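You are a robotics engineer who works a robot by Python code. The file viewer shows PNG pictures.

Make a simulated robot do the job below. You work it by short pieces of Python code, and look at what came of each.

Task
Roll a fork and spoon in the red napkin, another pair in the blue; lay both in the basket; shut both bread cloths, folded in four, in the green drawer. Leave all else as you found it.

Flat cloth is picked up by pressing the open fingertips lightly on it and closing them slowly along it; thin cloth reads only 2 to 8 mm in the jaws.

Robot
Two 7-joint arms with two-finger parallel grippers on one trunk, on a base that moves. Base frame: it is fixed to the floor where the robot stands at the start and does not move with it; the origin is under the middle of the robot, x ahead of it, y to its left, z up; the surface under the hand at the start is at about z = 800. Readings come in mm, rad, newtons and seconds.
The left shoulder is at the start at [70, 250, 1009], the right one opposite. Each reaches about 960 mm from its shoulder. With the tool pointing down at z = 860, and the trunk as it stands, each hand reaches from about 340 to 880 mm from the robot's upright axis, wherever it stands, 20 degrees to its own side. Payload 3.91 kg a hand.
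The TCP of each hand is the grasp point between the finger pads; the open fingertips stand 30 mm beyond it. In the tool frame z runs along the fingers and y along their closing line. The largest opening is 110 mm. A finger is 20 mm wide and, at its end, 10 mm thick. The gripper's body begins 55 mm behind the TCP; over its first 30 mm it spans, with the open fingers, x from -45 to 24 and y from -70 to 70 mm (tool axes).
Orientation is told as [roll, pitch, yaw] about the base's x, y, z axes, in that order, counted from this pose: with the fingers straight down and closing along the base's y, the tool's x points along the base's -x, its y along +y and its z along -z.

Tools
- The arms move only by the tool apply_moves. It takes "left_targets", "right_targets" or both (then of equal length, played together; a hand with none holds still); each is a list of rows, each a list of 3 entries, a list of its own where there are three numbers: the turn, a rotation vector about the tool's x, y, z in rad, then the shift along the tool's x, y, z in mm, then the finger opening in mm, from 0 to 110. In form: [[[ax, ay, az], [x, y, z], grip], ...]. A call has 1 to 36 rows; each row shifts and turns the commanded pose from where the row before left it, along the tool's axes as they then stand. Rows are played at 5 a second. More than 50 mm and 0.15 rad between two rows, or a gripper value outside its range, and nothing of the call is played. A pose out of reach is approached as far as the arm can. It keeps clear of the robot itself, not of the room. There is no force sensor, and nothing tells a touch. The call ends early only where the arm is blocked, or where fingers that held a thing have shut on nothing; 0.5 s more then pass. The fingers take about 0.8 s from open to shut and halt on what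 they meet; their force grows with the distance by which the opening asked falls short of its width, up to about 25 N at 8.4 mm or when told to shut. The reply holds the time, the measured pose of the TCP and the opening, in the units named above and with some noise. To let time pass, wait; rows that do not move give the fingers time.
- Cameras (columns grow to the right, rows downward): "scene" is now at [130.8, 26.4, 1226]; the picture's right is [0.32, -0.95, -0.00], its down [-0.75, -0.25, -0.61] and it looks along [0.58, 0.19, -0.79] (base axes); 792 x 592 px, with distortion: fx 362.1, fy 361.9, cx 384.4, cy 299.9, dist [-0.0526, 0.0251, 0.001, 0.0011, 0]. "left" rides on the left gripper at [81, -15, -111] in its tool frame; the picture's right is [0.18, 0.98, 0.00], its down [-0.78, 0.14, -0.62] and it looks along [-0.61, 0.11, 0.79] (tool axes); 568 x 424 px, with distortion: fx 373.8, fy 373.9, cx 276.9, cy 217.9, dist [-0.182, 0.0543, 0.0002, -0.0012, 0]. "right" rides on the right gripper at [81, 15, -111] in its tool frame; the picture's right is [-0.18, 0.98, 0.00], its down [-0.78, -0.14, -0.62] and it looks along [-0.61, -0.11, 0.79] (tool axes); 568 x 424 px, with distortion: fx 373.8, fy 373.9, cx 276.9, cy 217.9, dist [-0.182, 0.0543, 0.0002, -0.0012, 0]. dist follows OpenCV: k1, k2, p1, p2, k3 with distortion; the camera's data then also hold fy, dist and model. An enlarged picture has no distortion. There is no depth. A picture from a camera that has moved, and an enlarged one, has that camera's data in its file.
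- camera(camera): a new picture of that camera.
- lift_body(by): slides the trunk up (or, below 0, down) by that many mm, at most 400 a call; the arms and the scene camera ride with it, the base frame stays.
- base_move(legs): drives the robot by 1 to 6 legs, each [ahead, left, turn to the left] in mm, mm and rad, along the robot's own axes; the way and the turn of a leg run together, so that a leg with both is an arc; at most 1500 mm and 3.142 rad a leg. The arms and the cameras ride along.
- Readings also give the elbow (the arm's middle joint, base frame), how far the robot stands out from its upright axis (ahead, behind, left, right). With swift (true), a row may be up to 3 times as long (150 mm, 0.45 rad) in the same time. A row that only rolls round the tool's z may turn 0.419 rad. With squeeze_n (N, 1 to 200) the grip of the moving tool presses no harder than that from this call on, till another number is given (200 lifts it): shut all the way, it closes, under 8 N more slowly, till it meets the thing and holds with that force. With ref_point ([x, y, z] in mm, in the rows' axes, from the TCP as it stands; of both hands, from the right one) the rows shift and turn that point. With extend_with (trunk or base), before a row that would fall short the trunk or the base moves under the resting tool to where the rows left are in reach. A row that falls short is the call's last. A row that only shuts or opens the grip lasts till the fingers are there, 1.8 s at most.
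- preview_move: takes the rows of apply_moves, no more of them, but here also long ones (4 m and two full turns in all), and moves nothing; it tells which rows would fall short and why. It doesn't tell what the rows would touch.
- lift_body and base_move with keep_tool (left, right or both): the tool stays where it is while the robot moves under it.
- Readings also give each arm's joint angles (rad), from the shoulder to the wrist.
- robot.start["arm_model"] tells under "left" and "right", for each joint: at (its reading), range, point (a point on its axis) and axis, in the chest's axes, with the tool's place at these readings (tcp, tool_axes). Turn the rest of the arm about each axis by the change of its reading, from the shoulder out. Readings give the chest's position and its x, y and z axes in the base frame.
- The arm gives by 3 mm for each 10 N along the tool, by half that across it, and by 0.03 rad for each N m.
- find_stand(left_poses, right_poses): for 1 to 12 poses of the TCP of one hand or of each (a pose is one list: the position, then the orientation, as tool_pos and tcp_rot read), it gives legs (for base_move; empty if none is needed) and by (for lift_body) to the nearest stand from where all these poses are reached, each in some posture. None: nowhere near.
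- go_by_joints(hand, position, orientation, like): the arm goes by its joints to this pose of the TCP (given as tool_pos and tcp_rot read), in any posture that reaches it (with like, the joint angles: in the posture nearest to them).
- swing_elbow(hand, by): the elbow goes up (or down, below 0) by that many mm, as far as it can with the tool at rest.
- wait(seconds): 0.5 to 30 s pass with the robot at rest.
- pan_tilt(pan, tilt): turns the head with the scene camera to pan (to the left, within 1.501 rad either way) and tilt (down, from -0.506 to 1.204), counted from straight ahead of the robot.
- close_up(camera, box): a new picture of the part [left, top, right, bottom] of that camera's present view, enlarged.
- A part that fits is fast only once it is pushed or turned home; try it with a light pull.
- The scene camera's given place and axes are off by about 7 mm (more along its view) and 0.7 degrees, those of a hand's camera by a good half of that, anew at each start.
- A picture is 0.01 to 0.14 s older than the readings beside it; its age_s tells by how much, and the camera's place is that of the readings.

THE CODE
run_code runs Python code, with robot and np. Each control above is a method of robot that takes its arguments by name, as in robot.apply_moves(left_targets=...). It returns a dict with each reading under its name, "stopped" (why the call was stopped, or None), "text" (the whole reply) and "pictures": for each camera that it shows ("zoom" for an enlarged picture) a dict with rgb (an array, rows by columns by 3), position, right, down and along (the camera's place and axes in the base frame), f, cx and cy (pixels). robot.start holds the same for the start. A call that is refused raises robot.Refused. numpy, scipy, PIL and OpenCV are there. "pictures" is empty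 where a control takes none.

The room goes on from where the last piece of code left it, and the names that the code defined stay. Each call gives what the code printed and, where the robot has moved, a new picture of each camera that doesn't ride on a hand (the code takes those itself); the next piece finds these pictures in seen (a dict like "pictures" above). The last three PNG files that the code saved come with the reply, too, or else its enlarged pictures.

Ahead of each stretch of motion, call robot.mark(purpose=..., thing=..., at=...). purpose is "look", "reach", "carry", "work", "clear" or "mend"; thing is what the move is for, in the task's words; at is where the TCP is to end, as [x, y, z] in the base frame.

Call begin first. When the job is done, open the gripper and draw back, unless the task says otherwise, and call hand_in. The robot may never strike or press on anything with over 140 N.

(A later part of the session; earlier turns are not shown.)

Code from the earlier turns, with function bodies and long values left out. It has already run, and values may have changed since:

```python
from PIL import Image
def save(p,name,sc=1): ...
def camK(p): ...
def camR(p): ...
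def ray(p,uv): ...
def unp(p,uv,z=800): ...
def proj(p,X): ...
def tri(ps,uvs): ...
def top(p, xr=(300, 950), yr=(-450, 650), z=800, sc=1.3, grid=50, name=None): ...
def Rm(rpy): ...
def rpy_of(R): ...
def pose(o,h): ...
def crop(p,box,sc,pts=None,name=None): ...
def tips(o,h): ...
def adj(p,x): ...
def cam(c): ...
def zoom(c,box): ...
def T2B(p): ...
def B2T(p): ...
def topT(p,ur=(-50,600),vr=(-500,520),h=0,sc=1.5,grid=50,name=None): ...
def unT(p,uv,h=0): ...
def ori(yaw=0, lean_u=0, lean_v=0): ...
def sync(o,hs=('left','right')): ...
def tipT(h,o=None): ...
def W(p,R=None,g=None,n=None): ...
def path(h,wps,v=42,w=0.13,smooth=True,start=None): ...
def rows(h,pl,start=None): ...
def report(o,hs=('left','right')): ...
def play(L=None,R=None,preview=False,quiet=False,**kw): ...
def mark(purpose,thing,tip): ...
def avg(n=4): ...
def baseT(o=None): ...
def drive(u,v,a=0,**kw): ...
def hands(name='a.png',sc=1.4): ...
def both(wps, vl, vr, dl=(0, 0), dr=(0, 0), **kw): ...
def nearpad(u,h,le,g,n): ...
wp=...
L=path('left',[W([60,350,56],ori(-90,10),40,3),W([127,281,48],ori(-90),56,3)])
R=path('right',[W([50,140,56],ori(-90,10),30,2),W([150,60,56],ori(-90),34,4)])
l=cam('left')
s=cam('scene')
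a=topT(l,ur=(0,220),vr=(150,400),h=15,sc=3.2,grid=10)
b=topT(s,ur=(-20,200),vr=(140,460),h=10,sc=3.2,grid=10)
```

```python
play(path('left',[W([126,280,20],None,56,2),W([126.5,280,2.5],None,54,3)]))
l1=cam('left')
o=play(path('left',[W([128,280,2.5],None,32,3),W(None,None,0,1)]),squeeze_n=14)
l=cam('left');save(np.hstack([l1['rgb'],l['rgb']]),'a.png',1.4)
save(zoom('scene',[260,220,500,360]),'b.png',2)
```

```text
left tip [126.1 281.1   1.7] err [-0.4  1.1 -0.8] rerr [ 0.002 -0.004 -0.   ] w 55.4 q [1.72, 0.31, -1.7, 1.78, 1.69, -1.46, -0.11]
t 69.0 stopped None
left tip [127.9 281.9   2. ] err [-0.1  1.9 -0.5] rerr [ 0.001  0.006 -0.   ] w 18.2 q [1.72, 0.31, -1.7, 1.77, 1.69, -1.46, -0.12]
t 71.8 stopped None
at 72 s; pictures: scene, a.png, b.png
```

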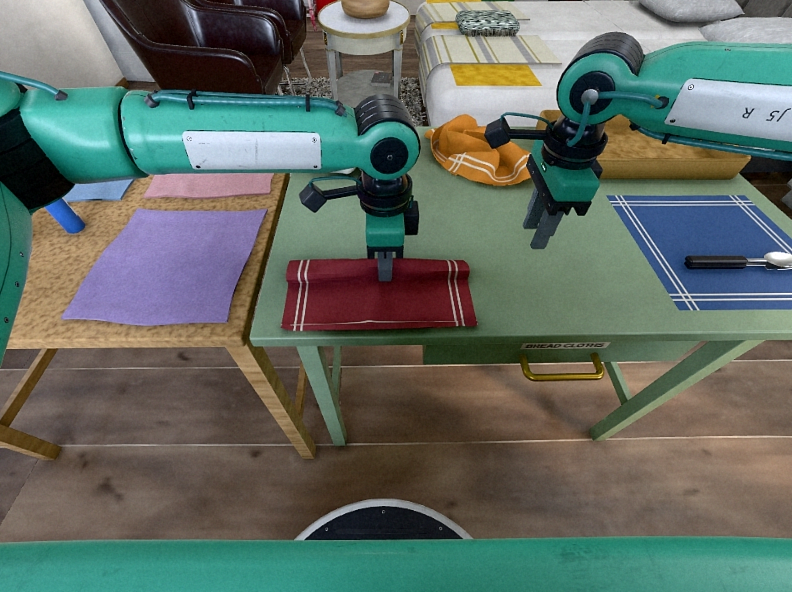

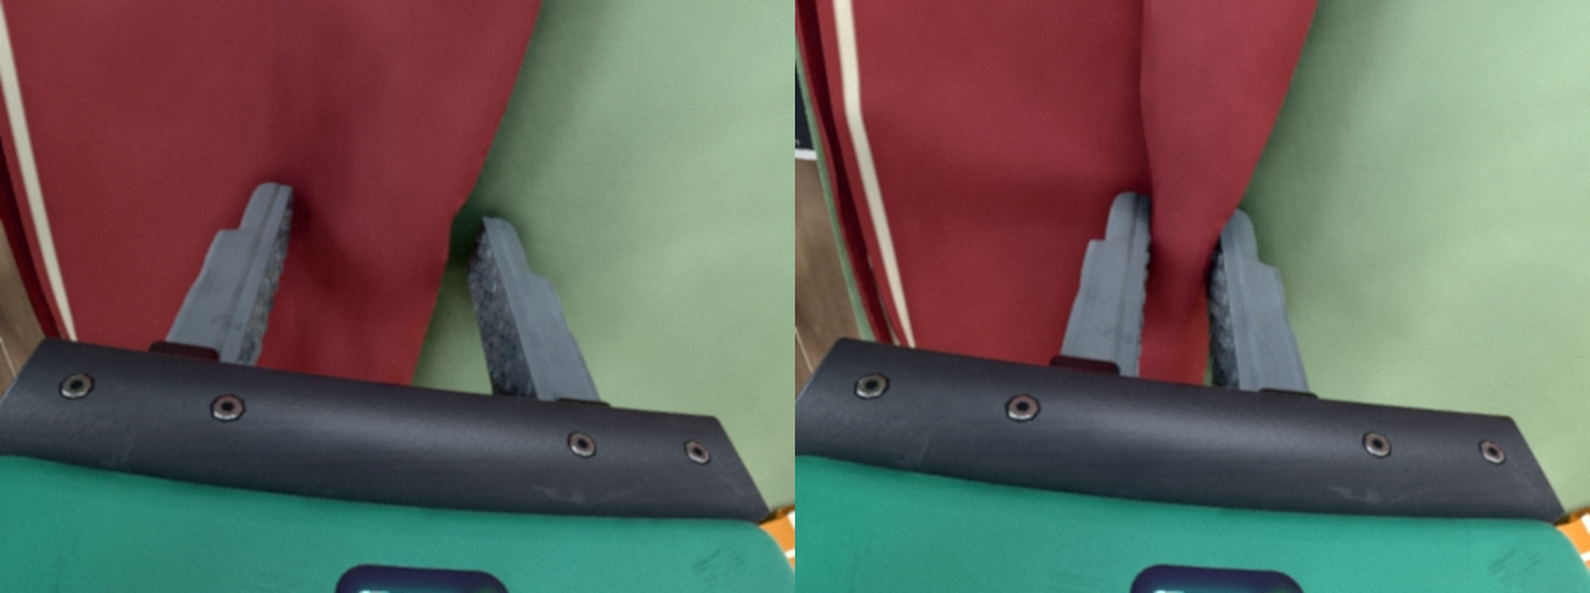

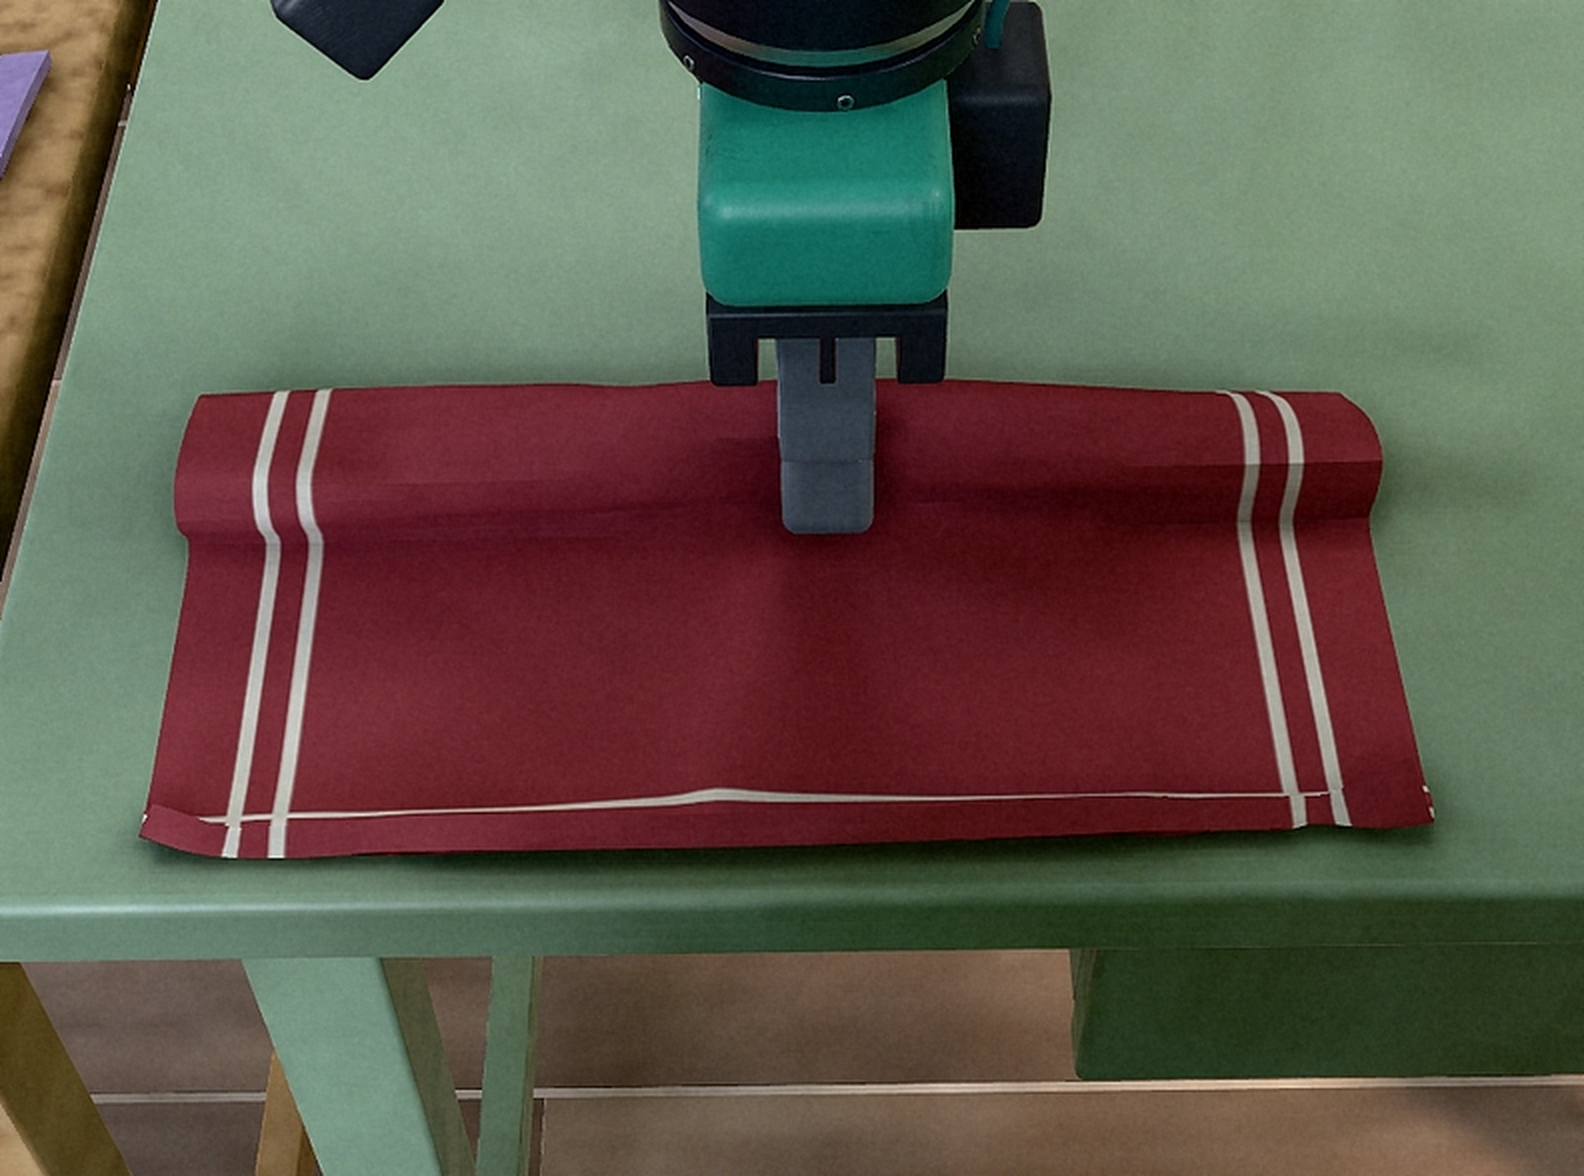

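```python
mark('work','red napkin with fork and spoon',[250,280,112])
play(path('left',[W([140,280,40],None,0,2),W([190,280,90],None,0,2),W([250,280,112],None,0,3)]))
l,r=hands()
save(zoom('scene',[270,130,510,290]),'b.png',2)
```

```text
left tip [249.8 280.9 111.9] err [-0.2  0.9 -0.1] rerr [ 0.006  0.001 -0.   ] w 18.2 q [1.82, 0.2, -1.62, 1.29, 1.8, -1.64, -0.47]
t 73.8 stopped None
at 74 s; pictures: scene, a.png, b.png
```

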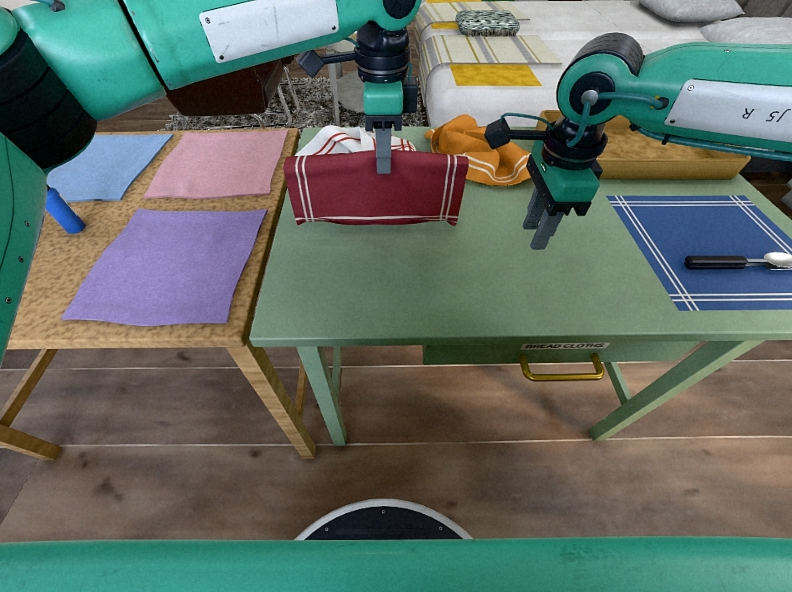

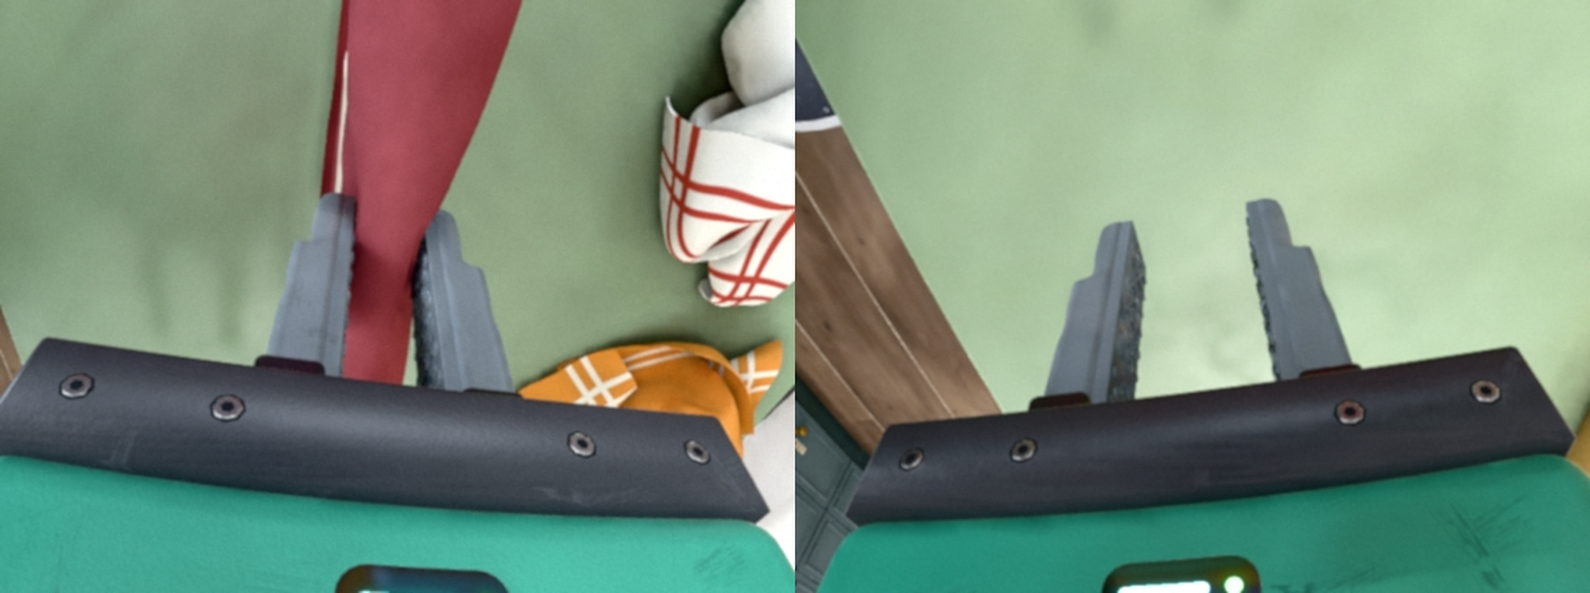

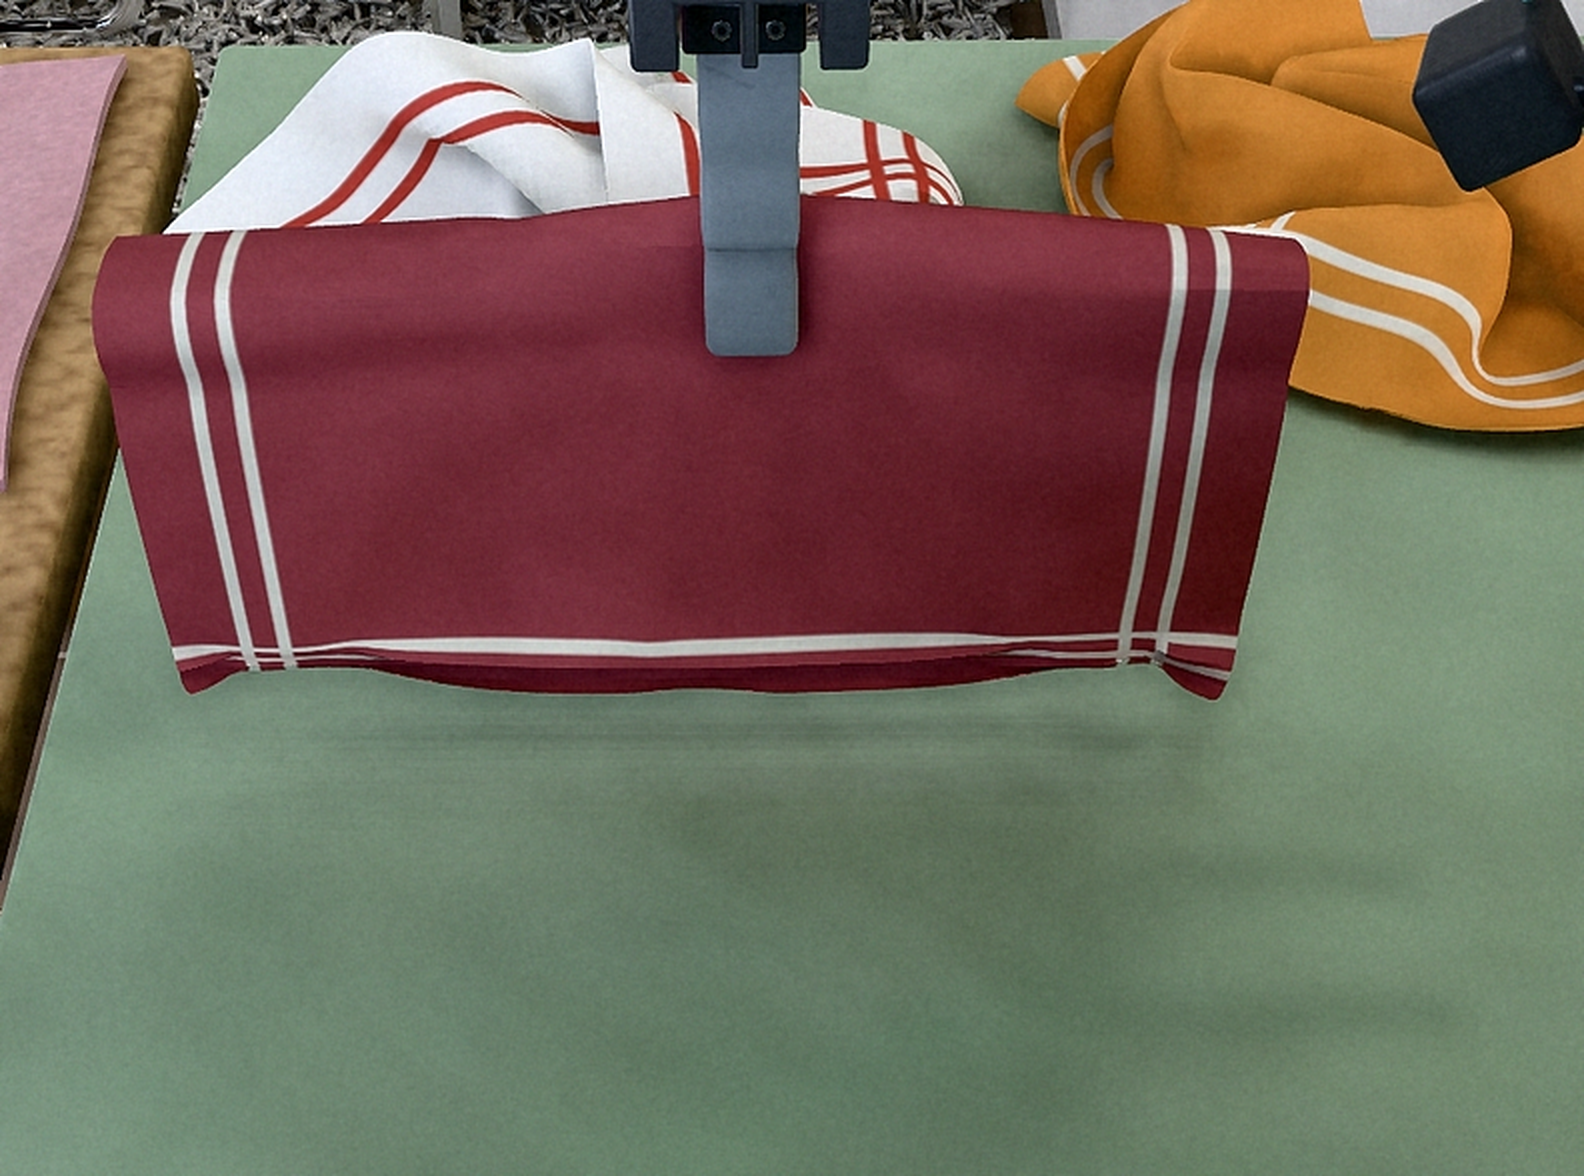

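```python
mark('work','red napkin with fork and spoon',[125,280,4])
play(path('left',[W([238,280,90],None,0,2),W([200,280,62],None,0,2),W([155,280,26],None,0,3),W([130,280,8],None,0,2),W([122,280,4],None,0,2)]))
l,r=hands()
save(zoom('scene',[260,200,500,340]),'b.png',2)
```

```text
left tip [121.8 281.6   3.8] err [-0.2  1.6 -0.2] rerr [ 0.002 -0.002 -0.   ] w 18.2 q [1.72, 0.32, -1.69, 1.79, 1.69, -1.47, -0.1]
t 76.7 stopped None
at 77 s; pictures: scene, a.png, b.png
```

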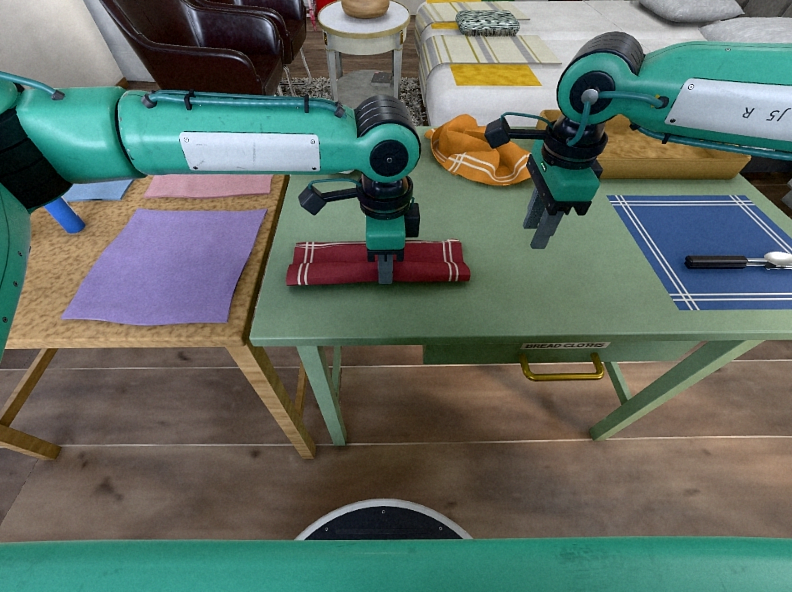

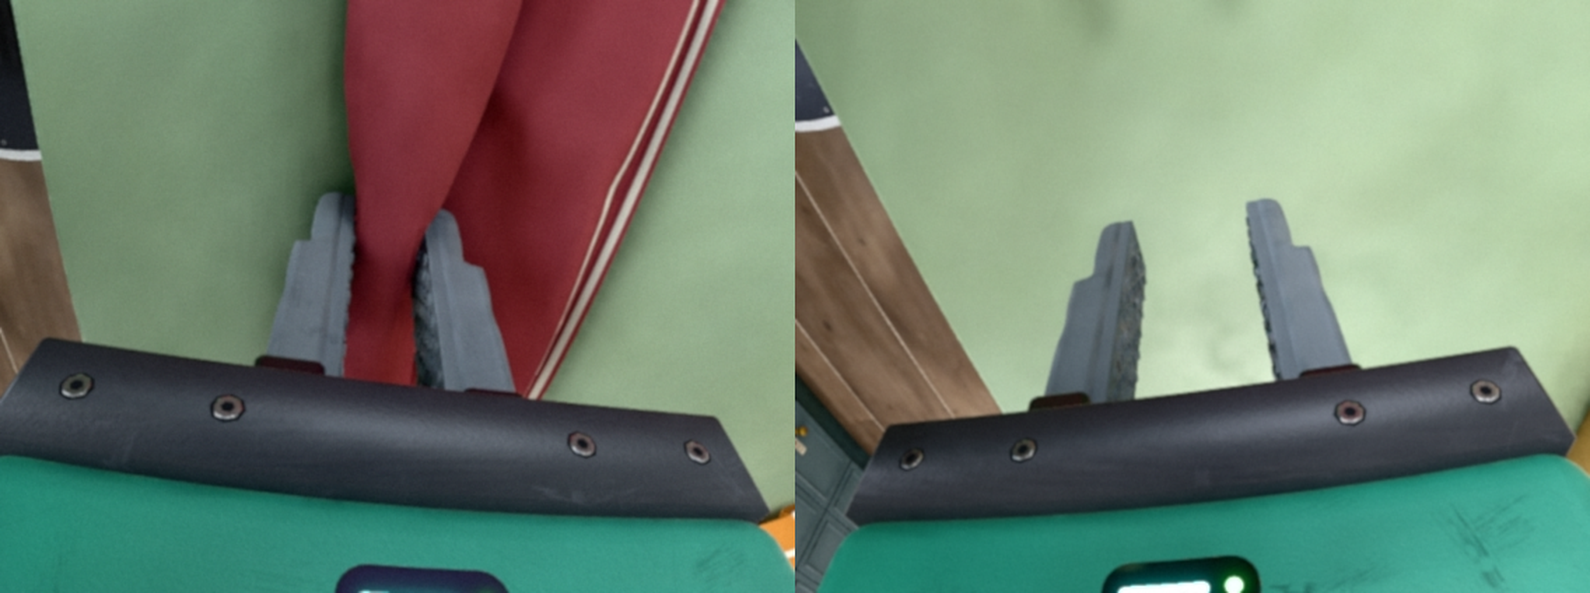

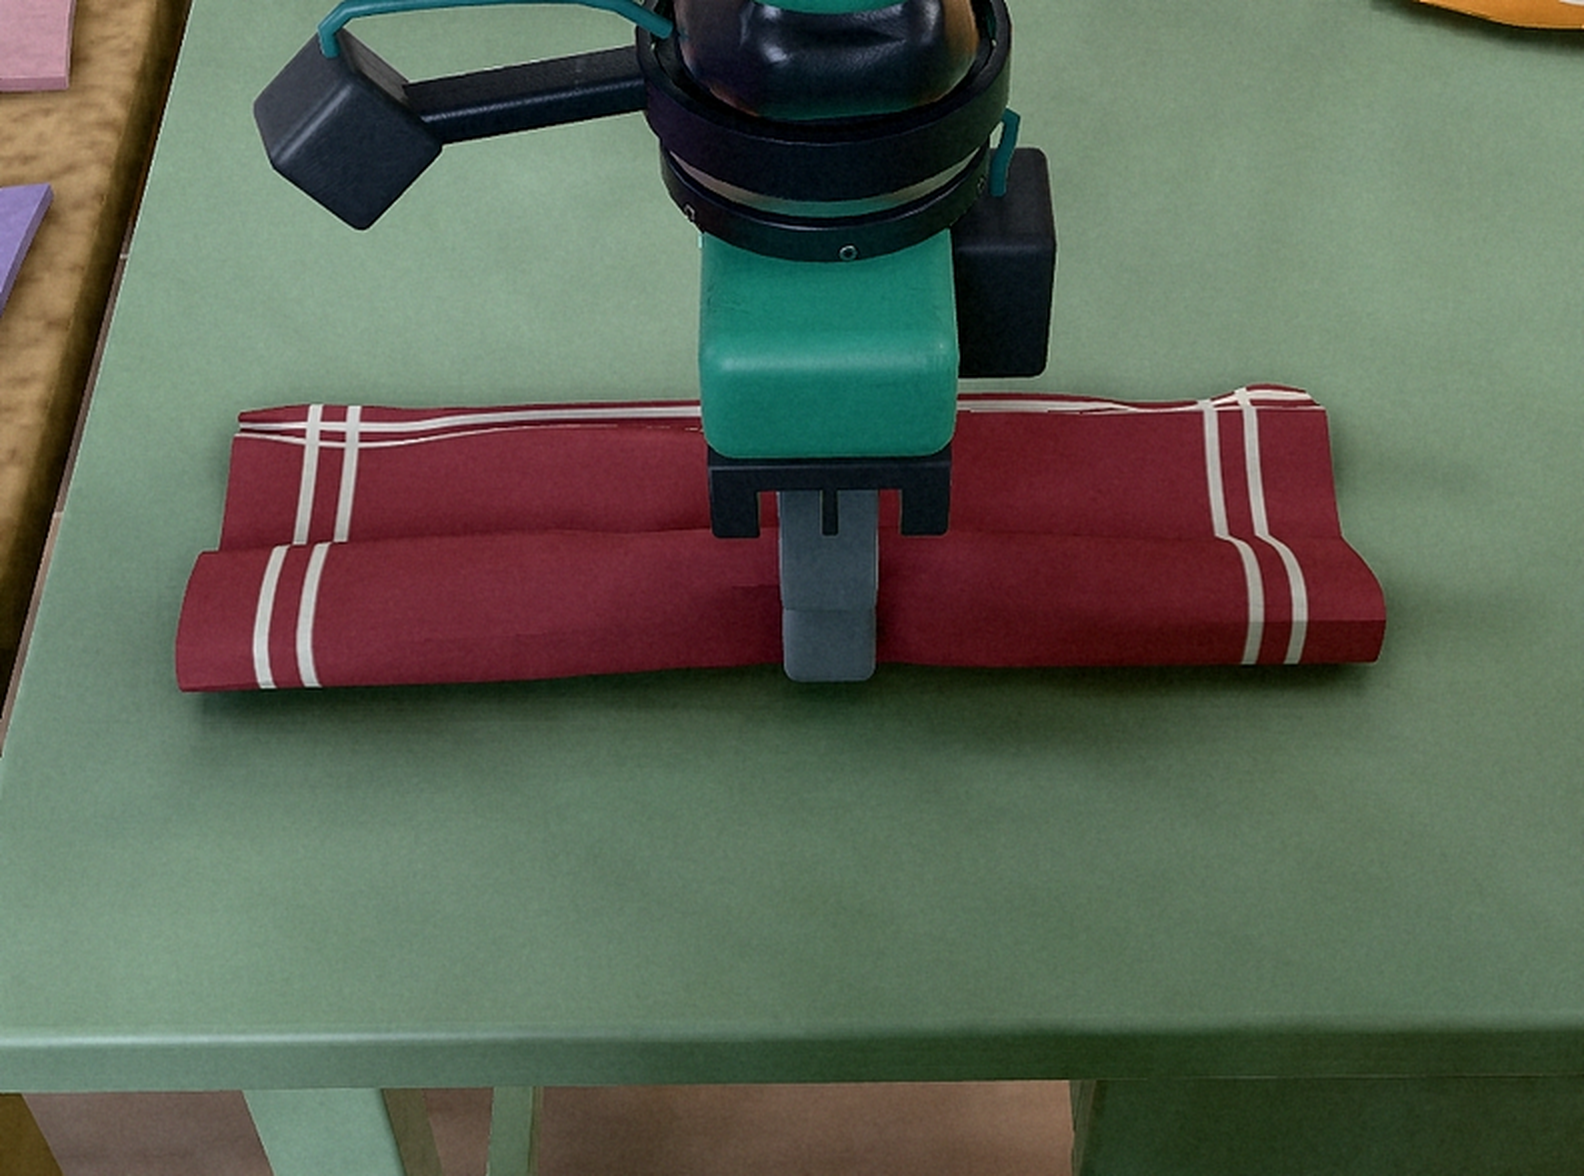

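```python
play(path('left',[W([122,280,3],None,0,1),W(None,None,38,2)]),squeeze_n=200,quiet=True)
mark('reach','red napkin',[190,398,0])
L=path('left',[W([123,280,42],None,40,2),W([188,398,40],None,36,4)])
R=path('right',[W(None,None,None,2),W([188,192,40],None,36,4)])
play(L,R)
l=cam('left');r=cam('right')
a=topT(l,ur=(80,260),vr=(290,500),h=3,sc=3.5,grid=10);b=topT(r,ur=(80,260),vr=(80,290),h=3,sc=3.5,grid=10)
Image.fromarray(np.hstack([a,b])).save('a.png')
save(zoom('scene',[270,200,490,320]),'b.png',2)
zl=zoom('left',[60,20,400,270]);zr=zoom('right',[60,20,400,270])
save(np.hstack([zl['rgb'][:415],zr['rgb'][:415]]),'c.png',1.4)
```

```text
left tip [187.5 399.4  39.8] err [-0.5  1.4 -0.2] rerr [ 0.002  0.003 -0.001] w 35.2 q [1.75, 0.55, -1.67, 1.73, 1.72, -1.54, -0.4]
right tip [187.4 193.6  40.4] err [-0.6  1.6  0.4] rerr [0.    0.    0.002] w 36.8 q [1.86, 0.5, -1.81, 1.71, -1.34, 1.44, -0.42]
t 79.3 stopped None
at 79 s; pictures: scene, a.png, b.png, c.png
```

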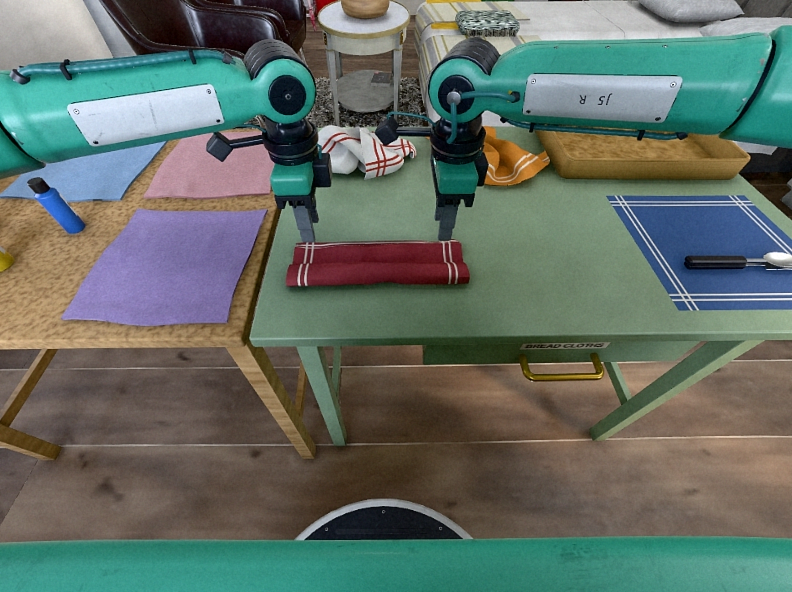

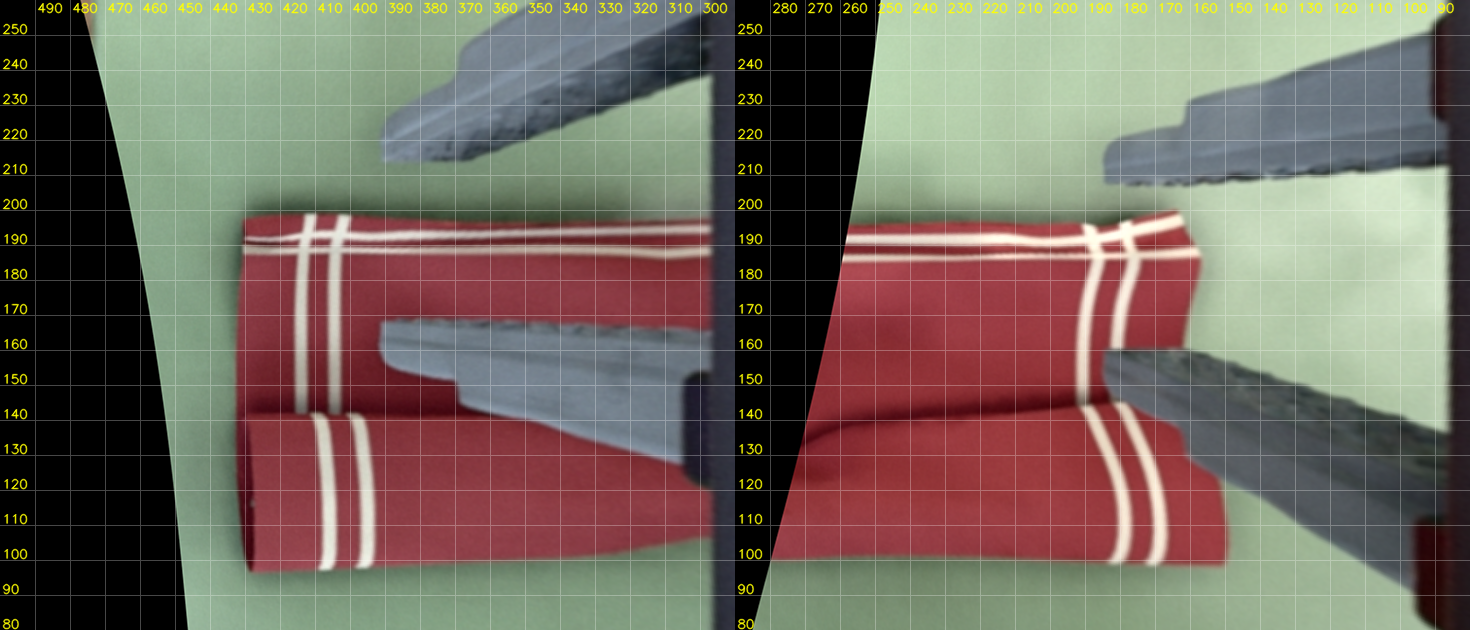

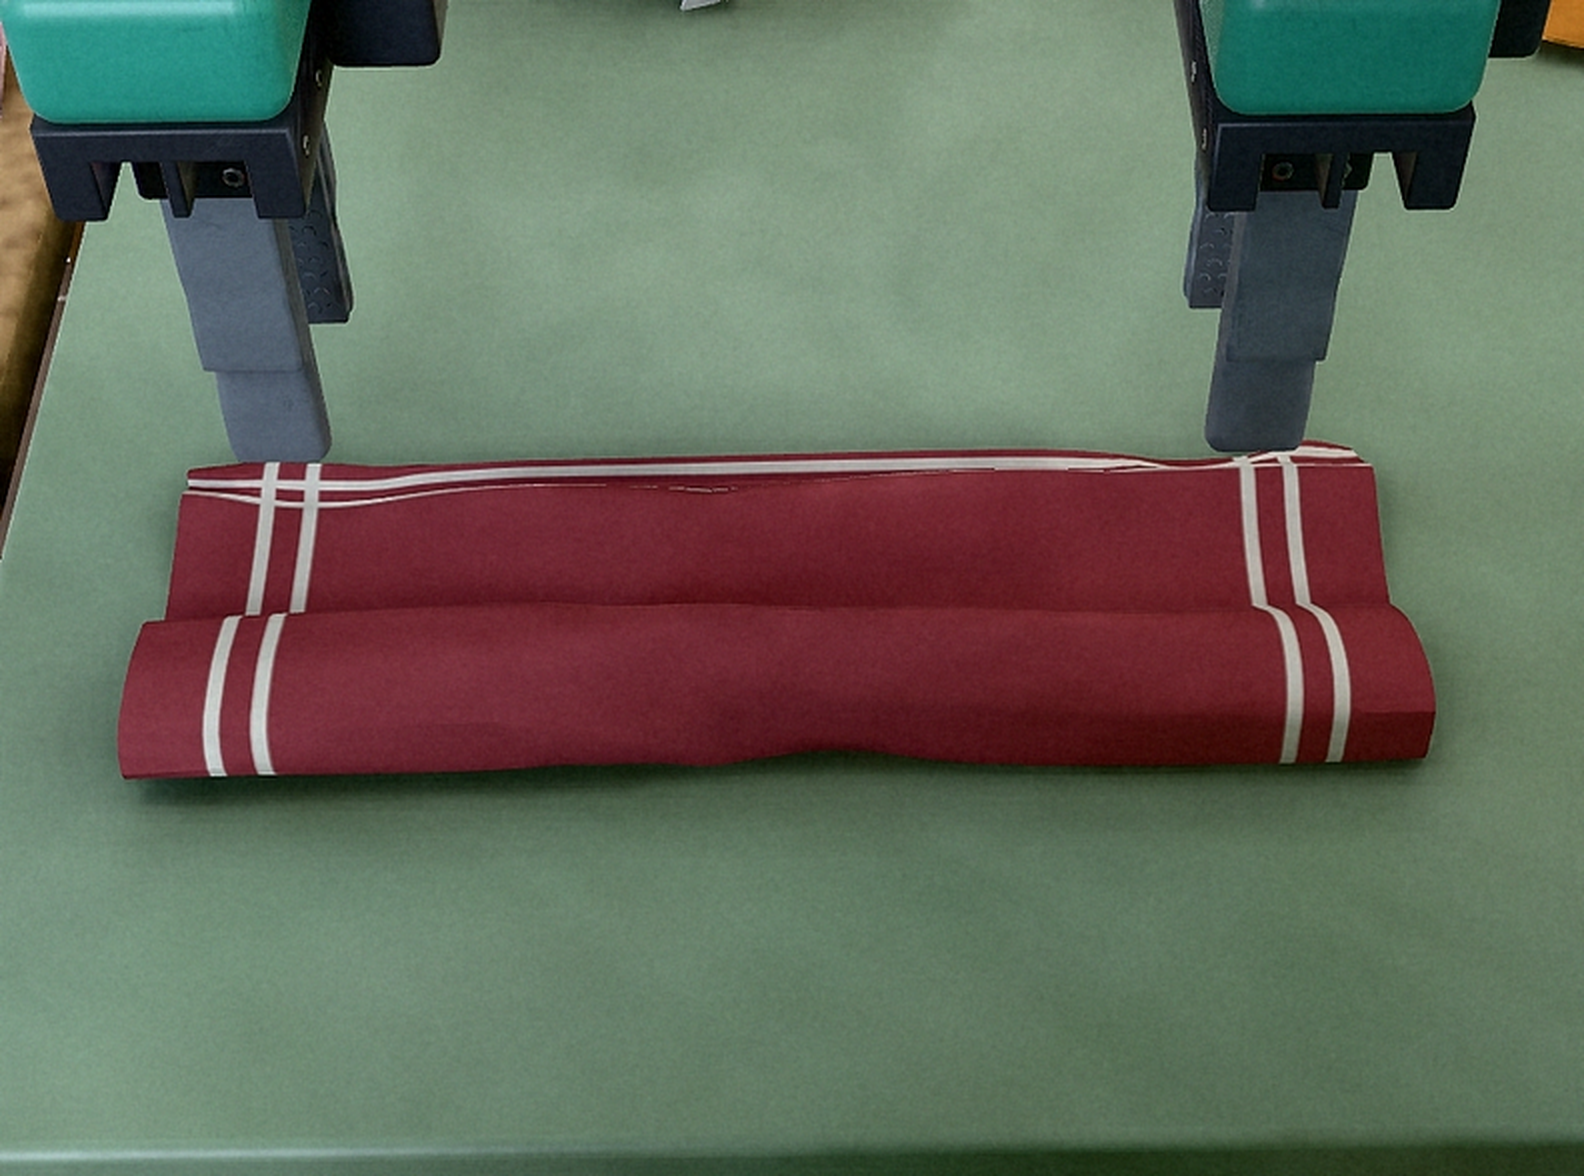

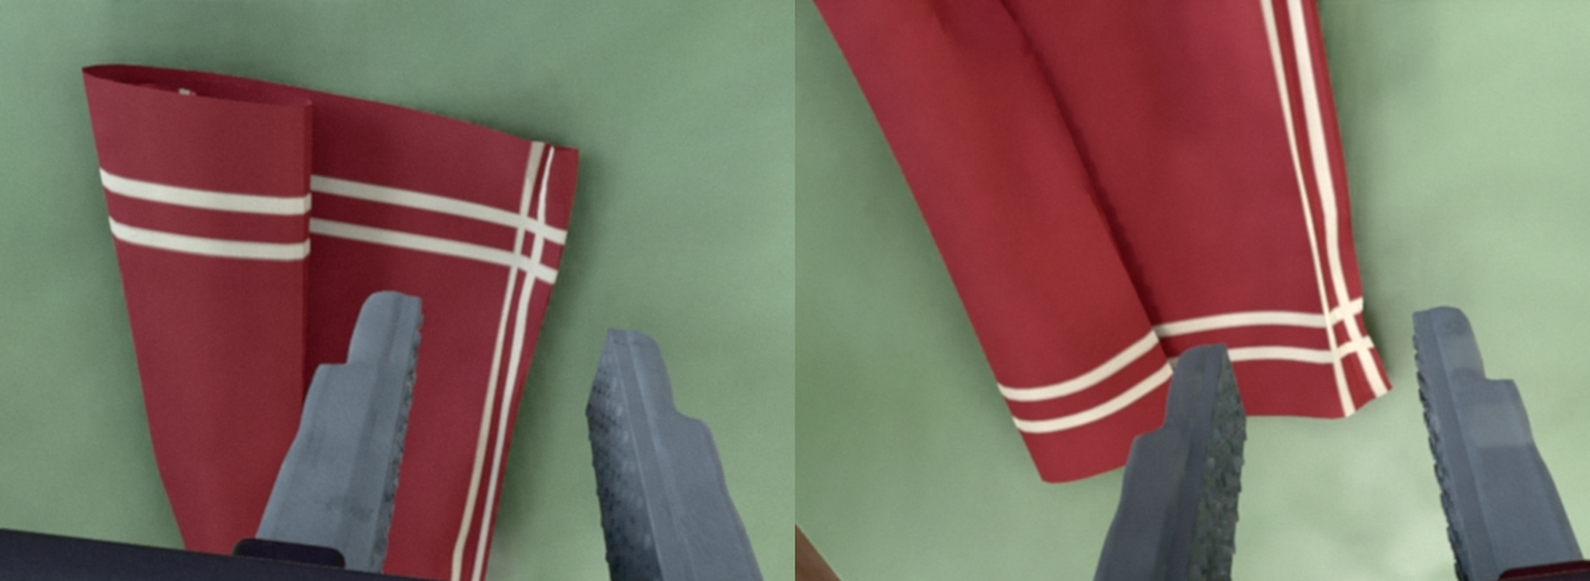

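```python
L=path('left',[W([188.5,398,14],None,27,2),W([188.5,398,3],None,26,1),W([188.5,398,-1.8],None,26,1)])
R=path('right',[W([187.5,192,14],None,27,2),W([187.5,192,3],None,26,1),W([187.5,192,-1.2],None,26,1)])
play(L,R)
l1,r1=hands('b.png')
mark('work','red napkin',[177,398,0])
L=path('left',[W([186.5,398,-1.8],None,20,1),W([178.5,398,-1.8],None,5,3),W([177,398,-1.2],None,0,1),W(None,None,0,1)])
R=path('right',[W([185.5,192,-1.2],None,20,1),W([177.5,192,-1.2],None,5,3),W([176,192,-.8],None,0,1),W(None,None,0,1)])
play(L,R)
l,r=hands()
```

```text
left tip [ 1.882e+02  4.008e+02 -3.000e-01] err [-0.3  2.8  1.5] rerr [ 0.002  0.003 -0.001] w 27.2 q [1.71, 0.55, -1.72, 1.74, 1.67, -1.48, -0.39]
right tip [186.8 194.9   0.5] err [-0.7  2.9  1.7] rerr [0.    0.    0.002] w 26.2 q [1.8, 0.5, -1.84, 1.72, -1.39, 1.39, -0.4]
t 80.4 stopped None
left tip [ 1.774e+02  4.001e+02 -3.000e-01] err [0.4 2.1 0.9] rerr [ 0.003 -0.002 -0.003] w 1.9 q [1.71, 0.56, -1.71, 1.78, 1.66, -1.48, -0.36]
right tip [176.  194.9   0.5] err [0.  2.9 1.3] rerr [ 0.002 -0.003  0.002] w 1.9 q [1.81, 0.51, -1.84, 1.76, -1.4, 1.38, -0.38]
t 81.8 stopped None
at 82 s; pictures: scene, b.png, a.png
```

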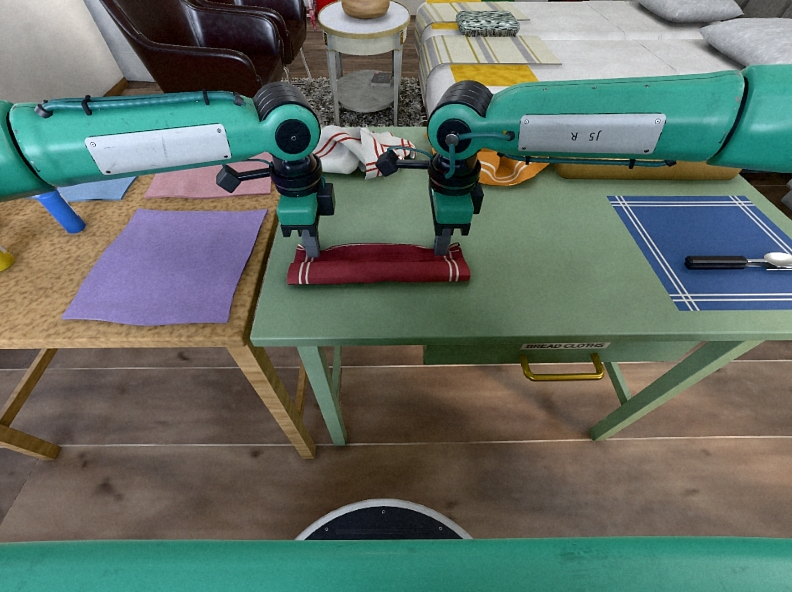

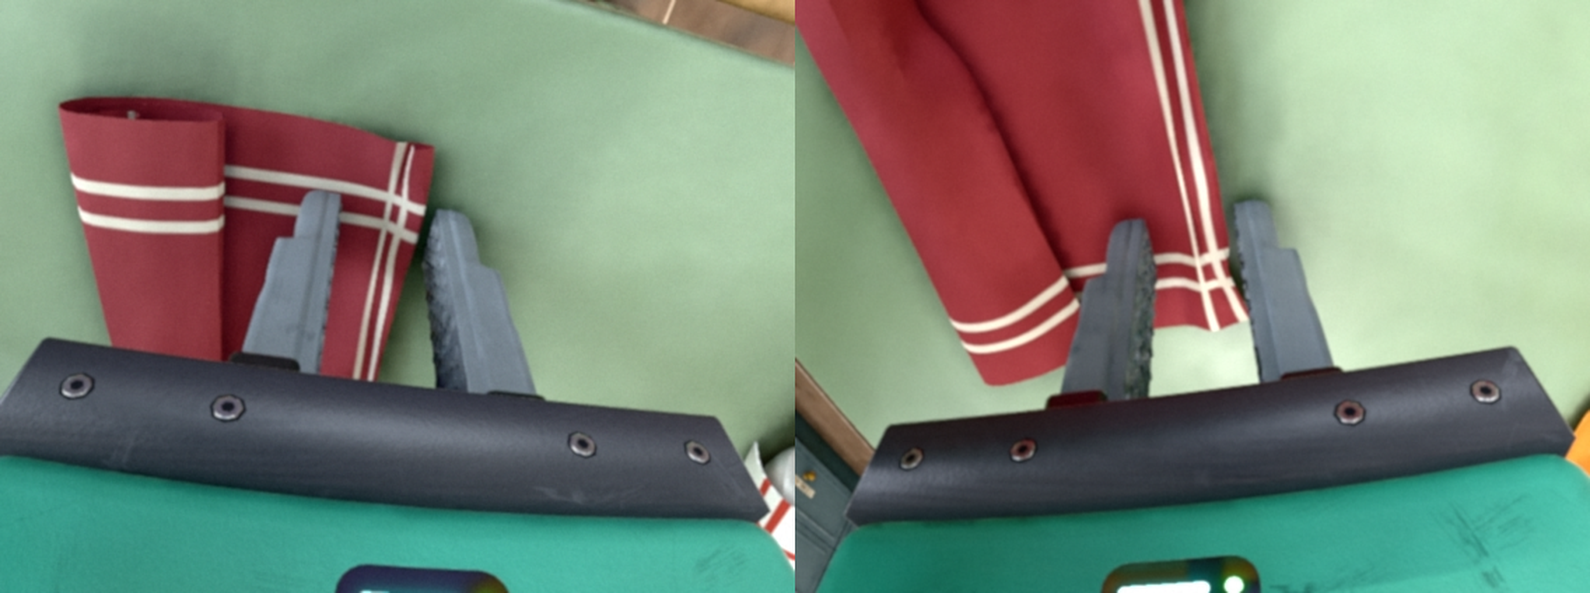

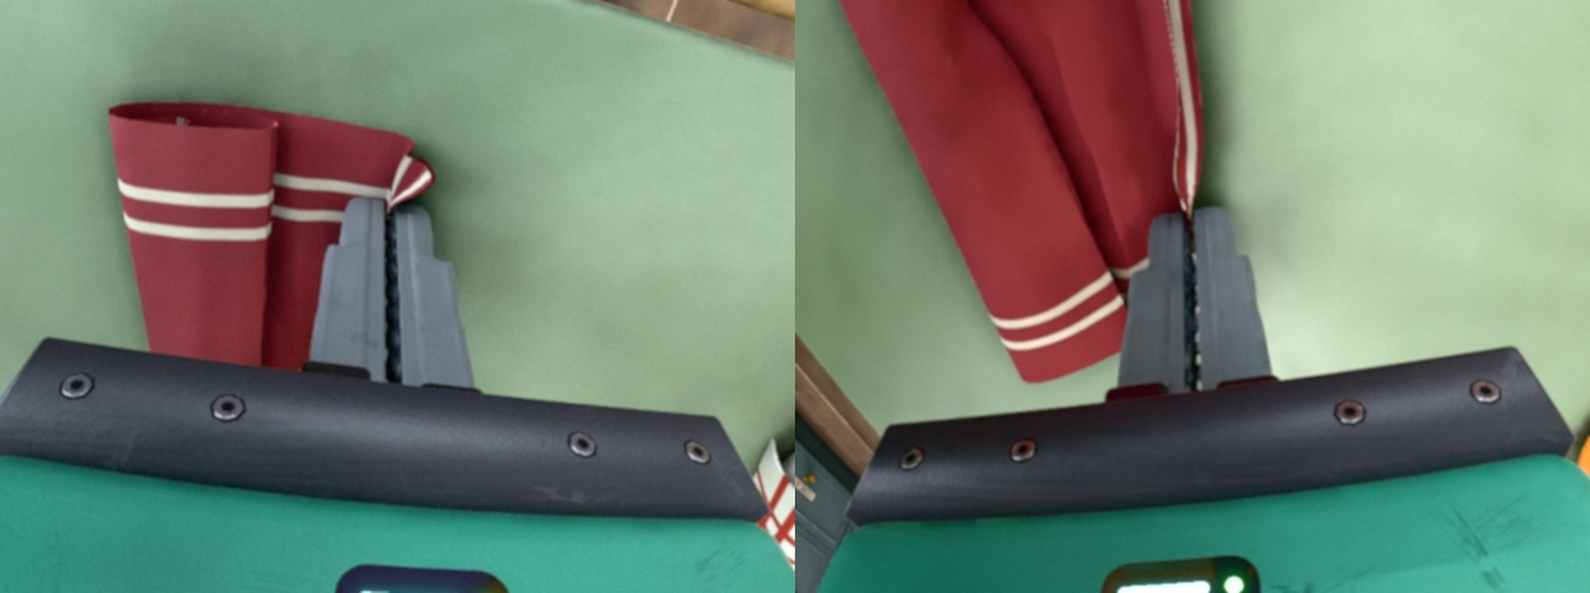

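```python
mark('work','red napkin',[118,398,33])
L,R=both([(171,17,4,0,2),(158,31,12,0,2),(140,37,22,0,2),(117,34,32,0,2)],398,192,dr=(-1,0.5))
play(L,R,preview=True)
play(L,R)
l,r=hands()
save(zoom('scene',[270,220,490,340]),'b.png',2)
```

```text
8 rows {'left': (np.float64(14.9), np.float64(0.087)), 'right': (np.float64(14.9), np.float64(0.087))} every row is in reach
left tip [117.2 399.9  33.3] err [ 0.2  1.9 -0.7] rerr [-0.003  0.003  0.002] w 1.9 q [1.81, 0.64, -1.77, 2.3, 1.11, -1.46, 0.15]
right tip [115.3 193.3  34.1] err [-0.7  1.3 -0.4] rerr [-0.     0.001  0.005] w 1.9 q [1.96, 0.58, -1.93, 2.29, -1.99, 1.33, 0.2]
t 84.4 stopped None
at 84 s; pictures: scene, a.png, b.png
```

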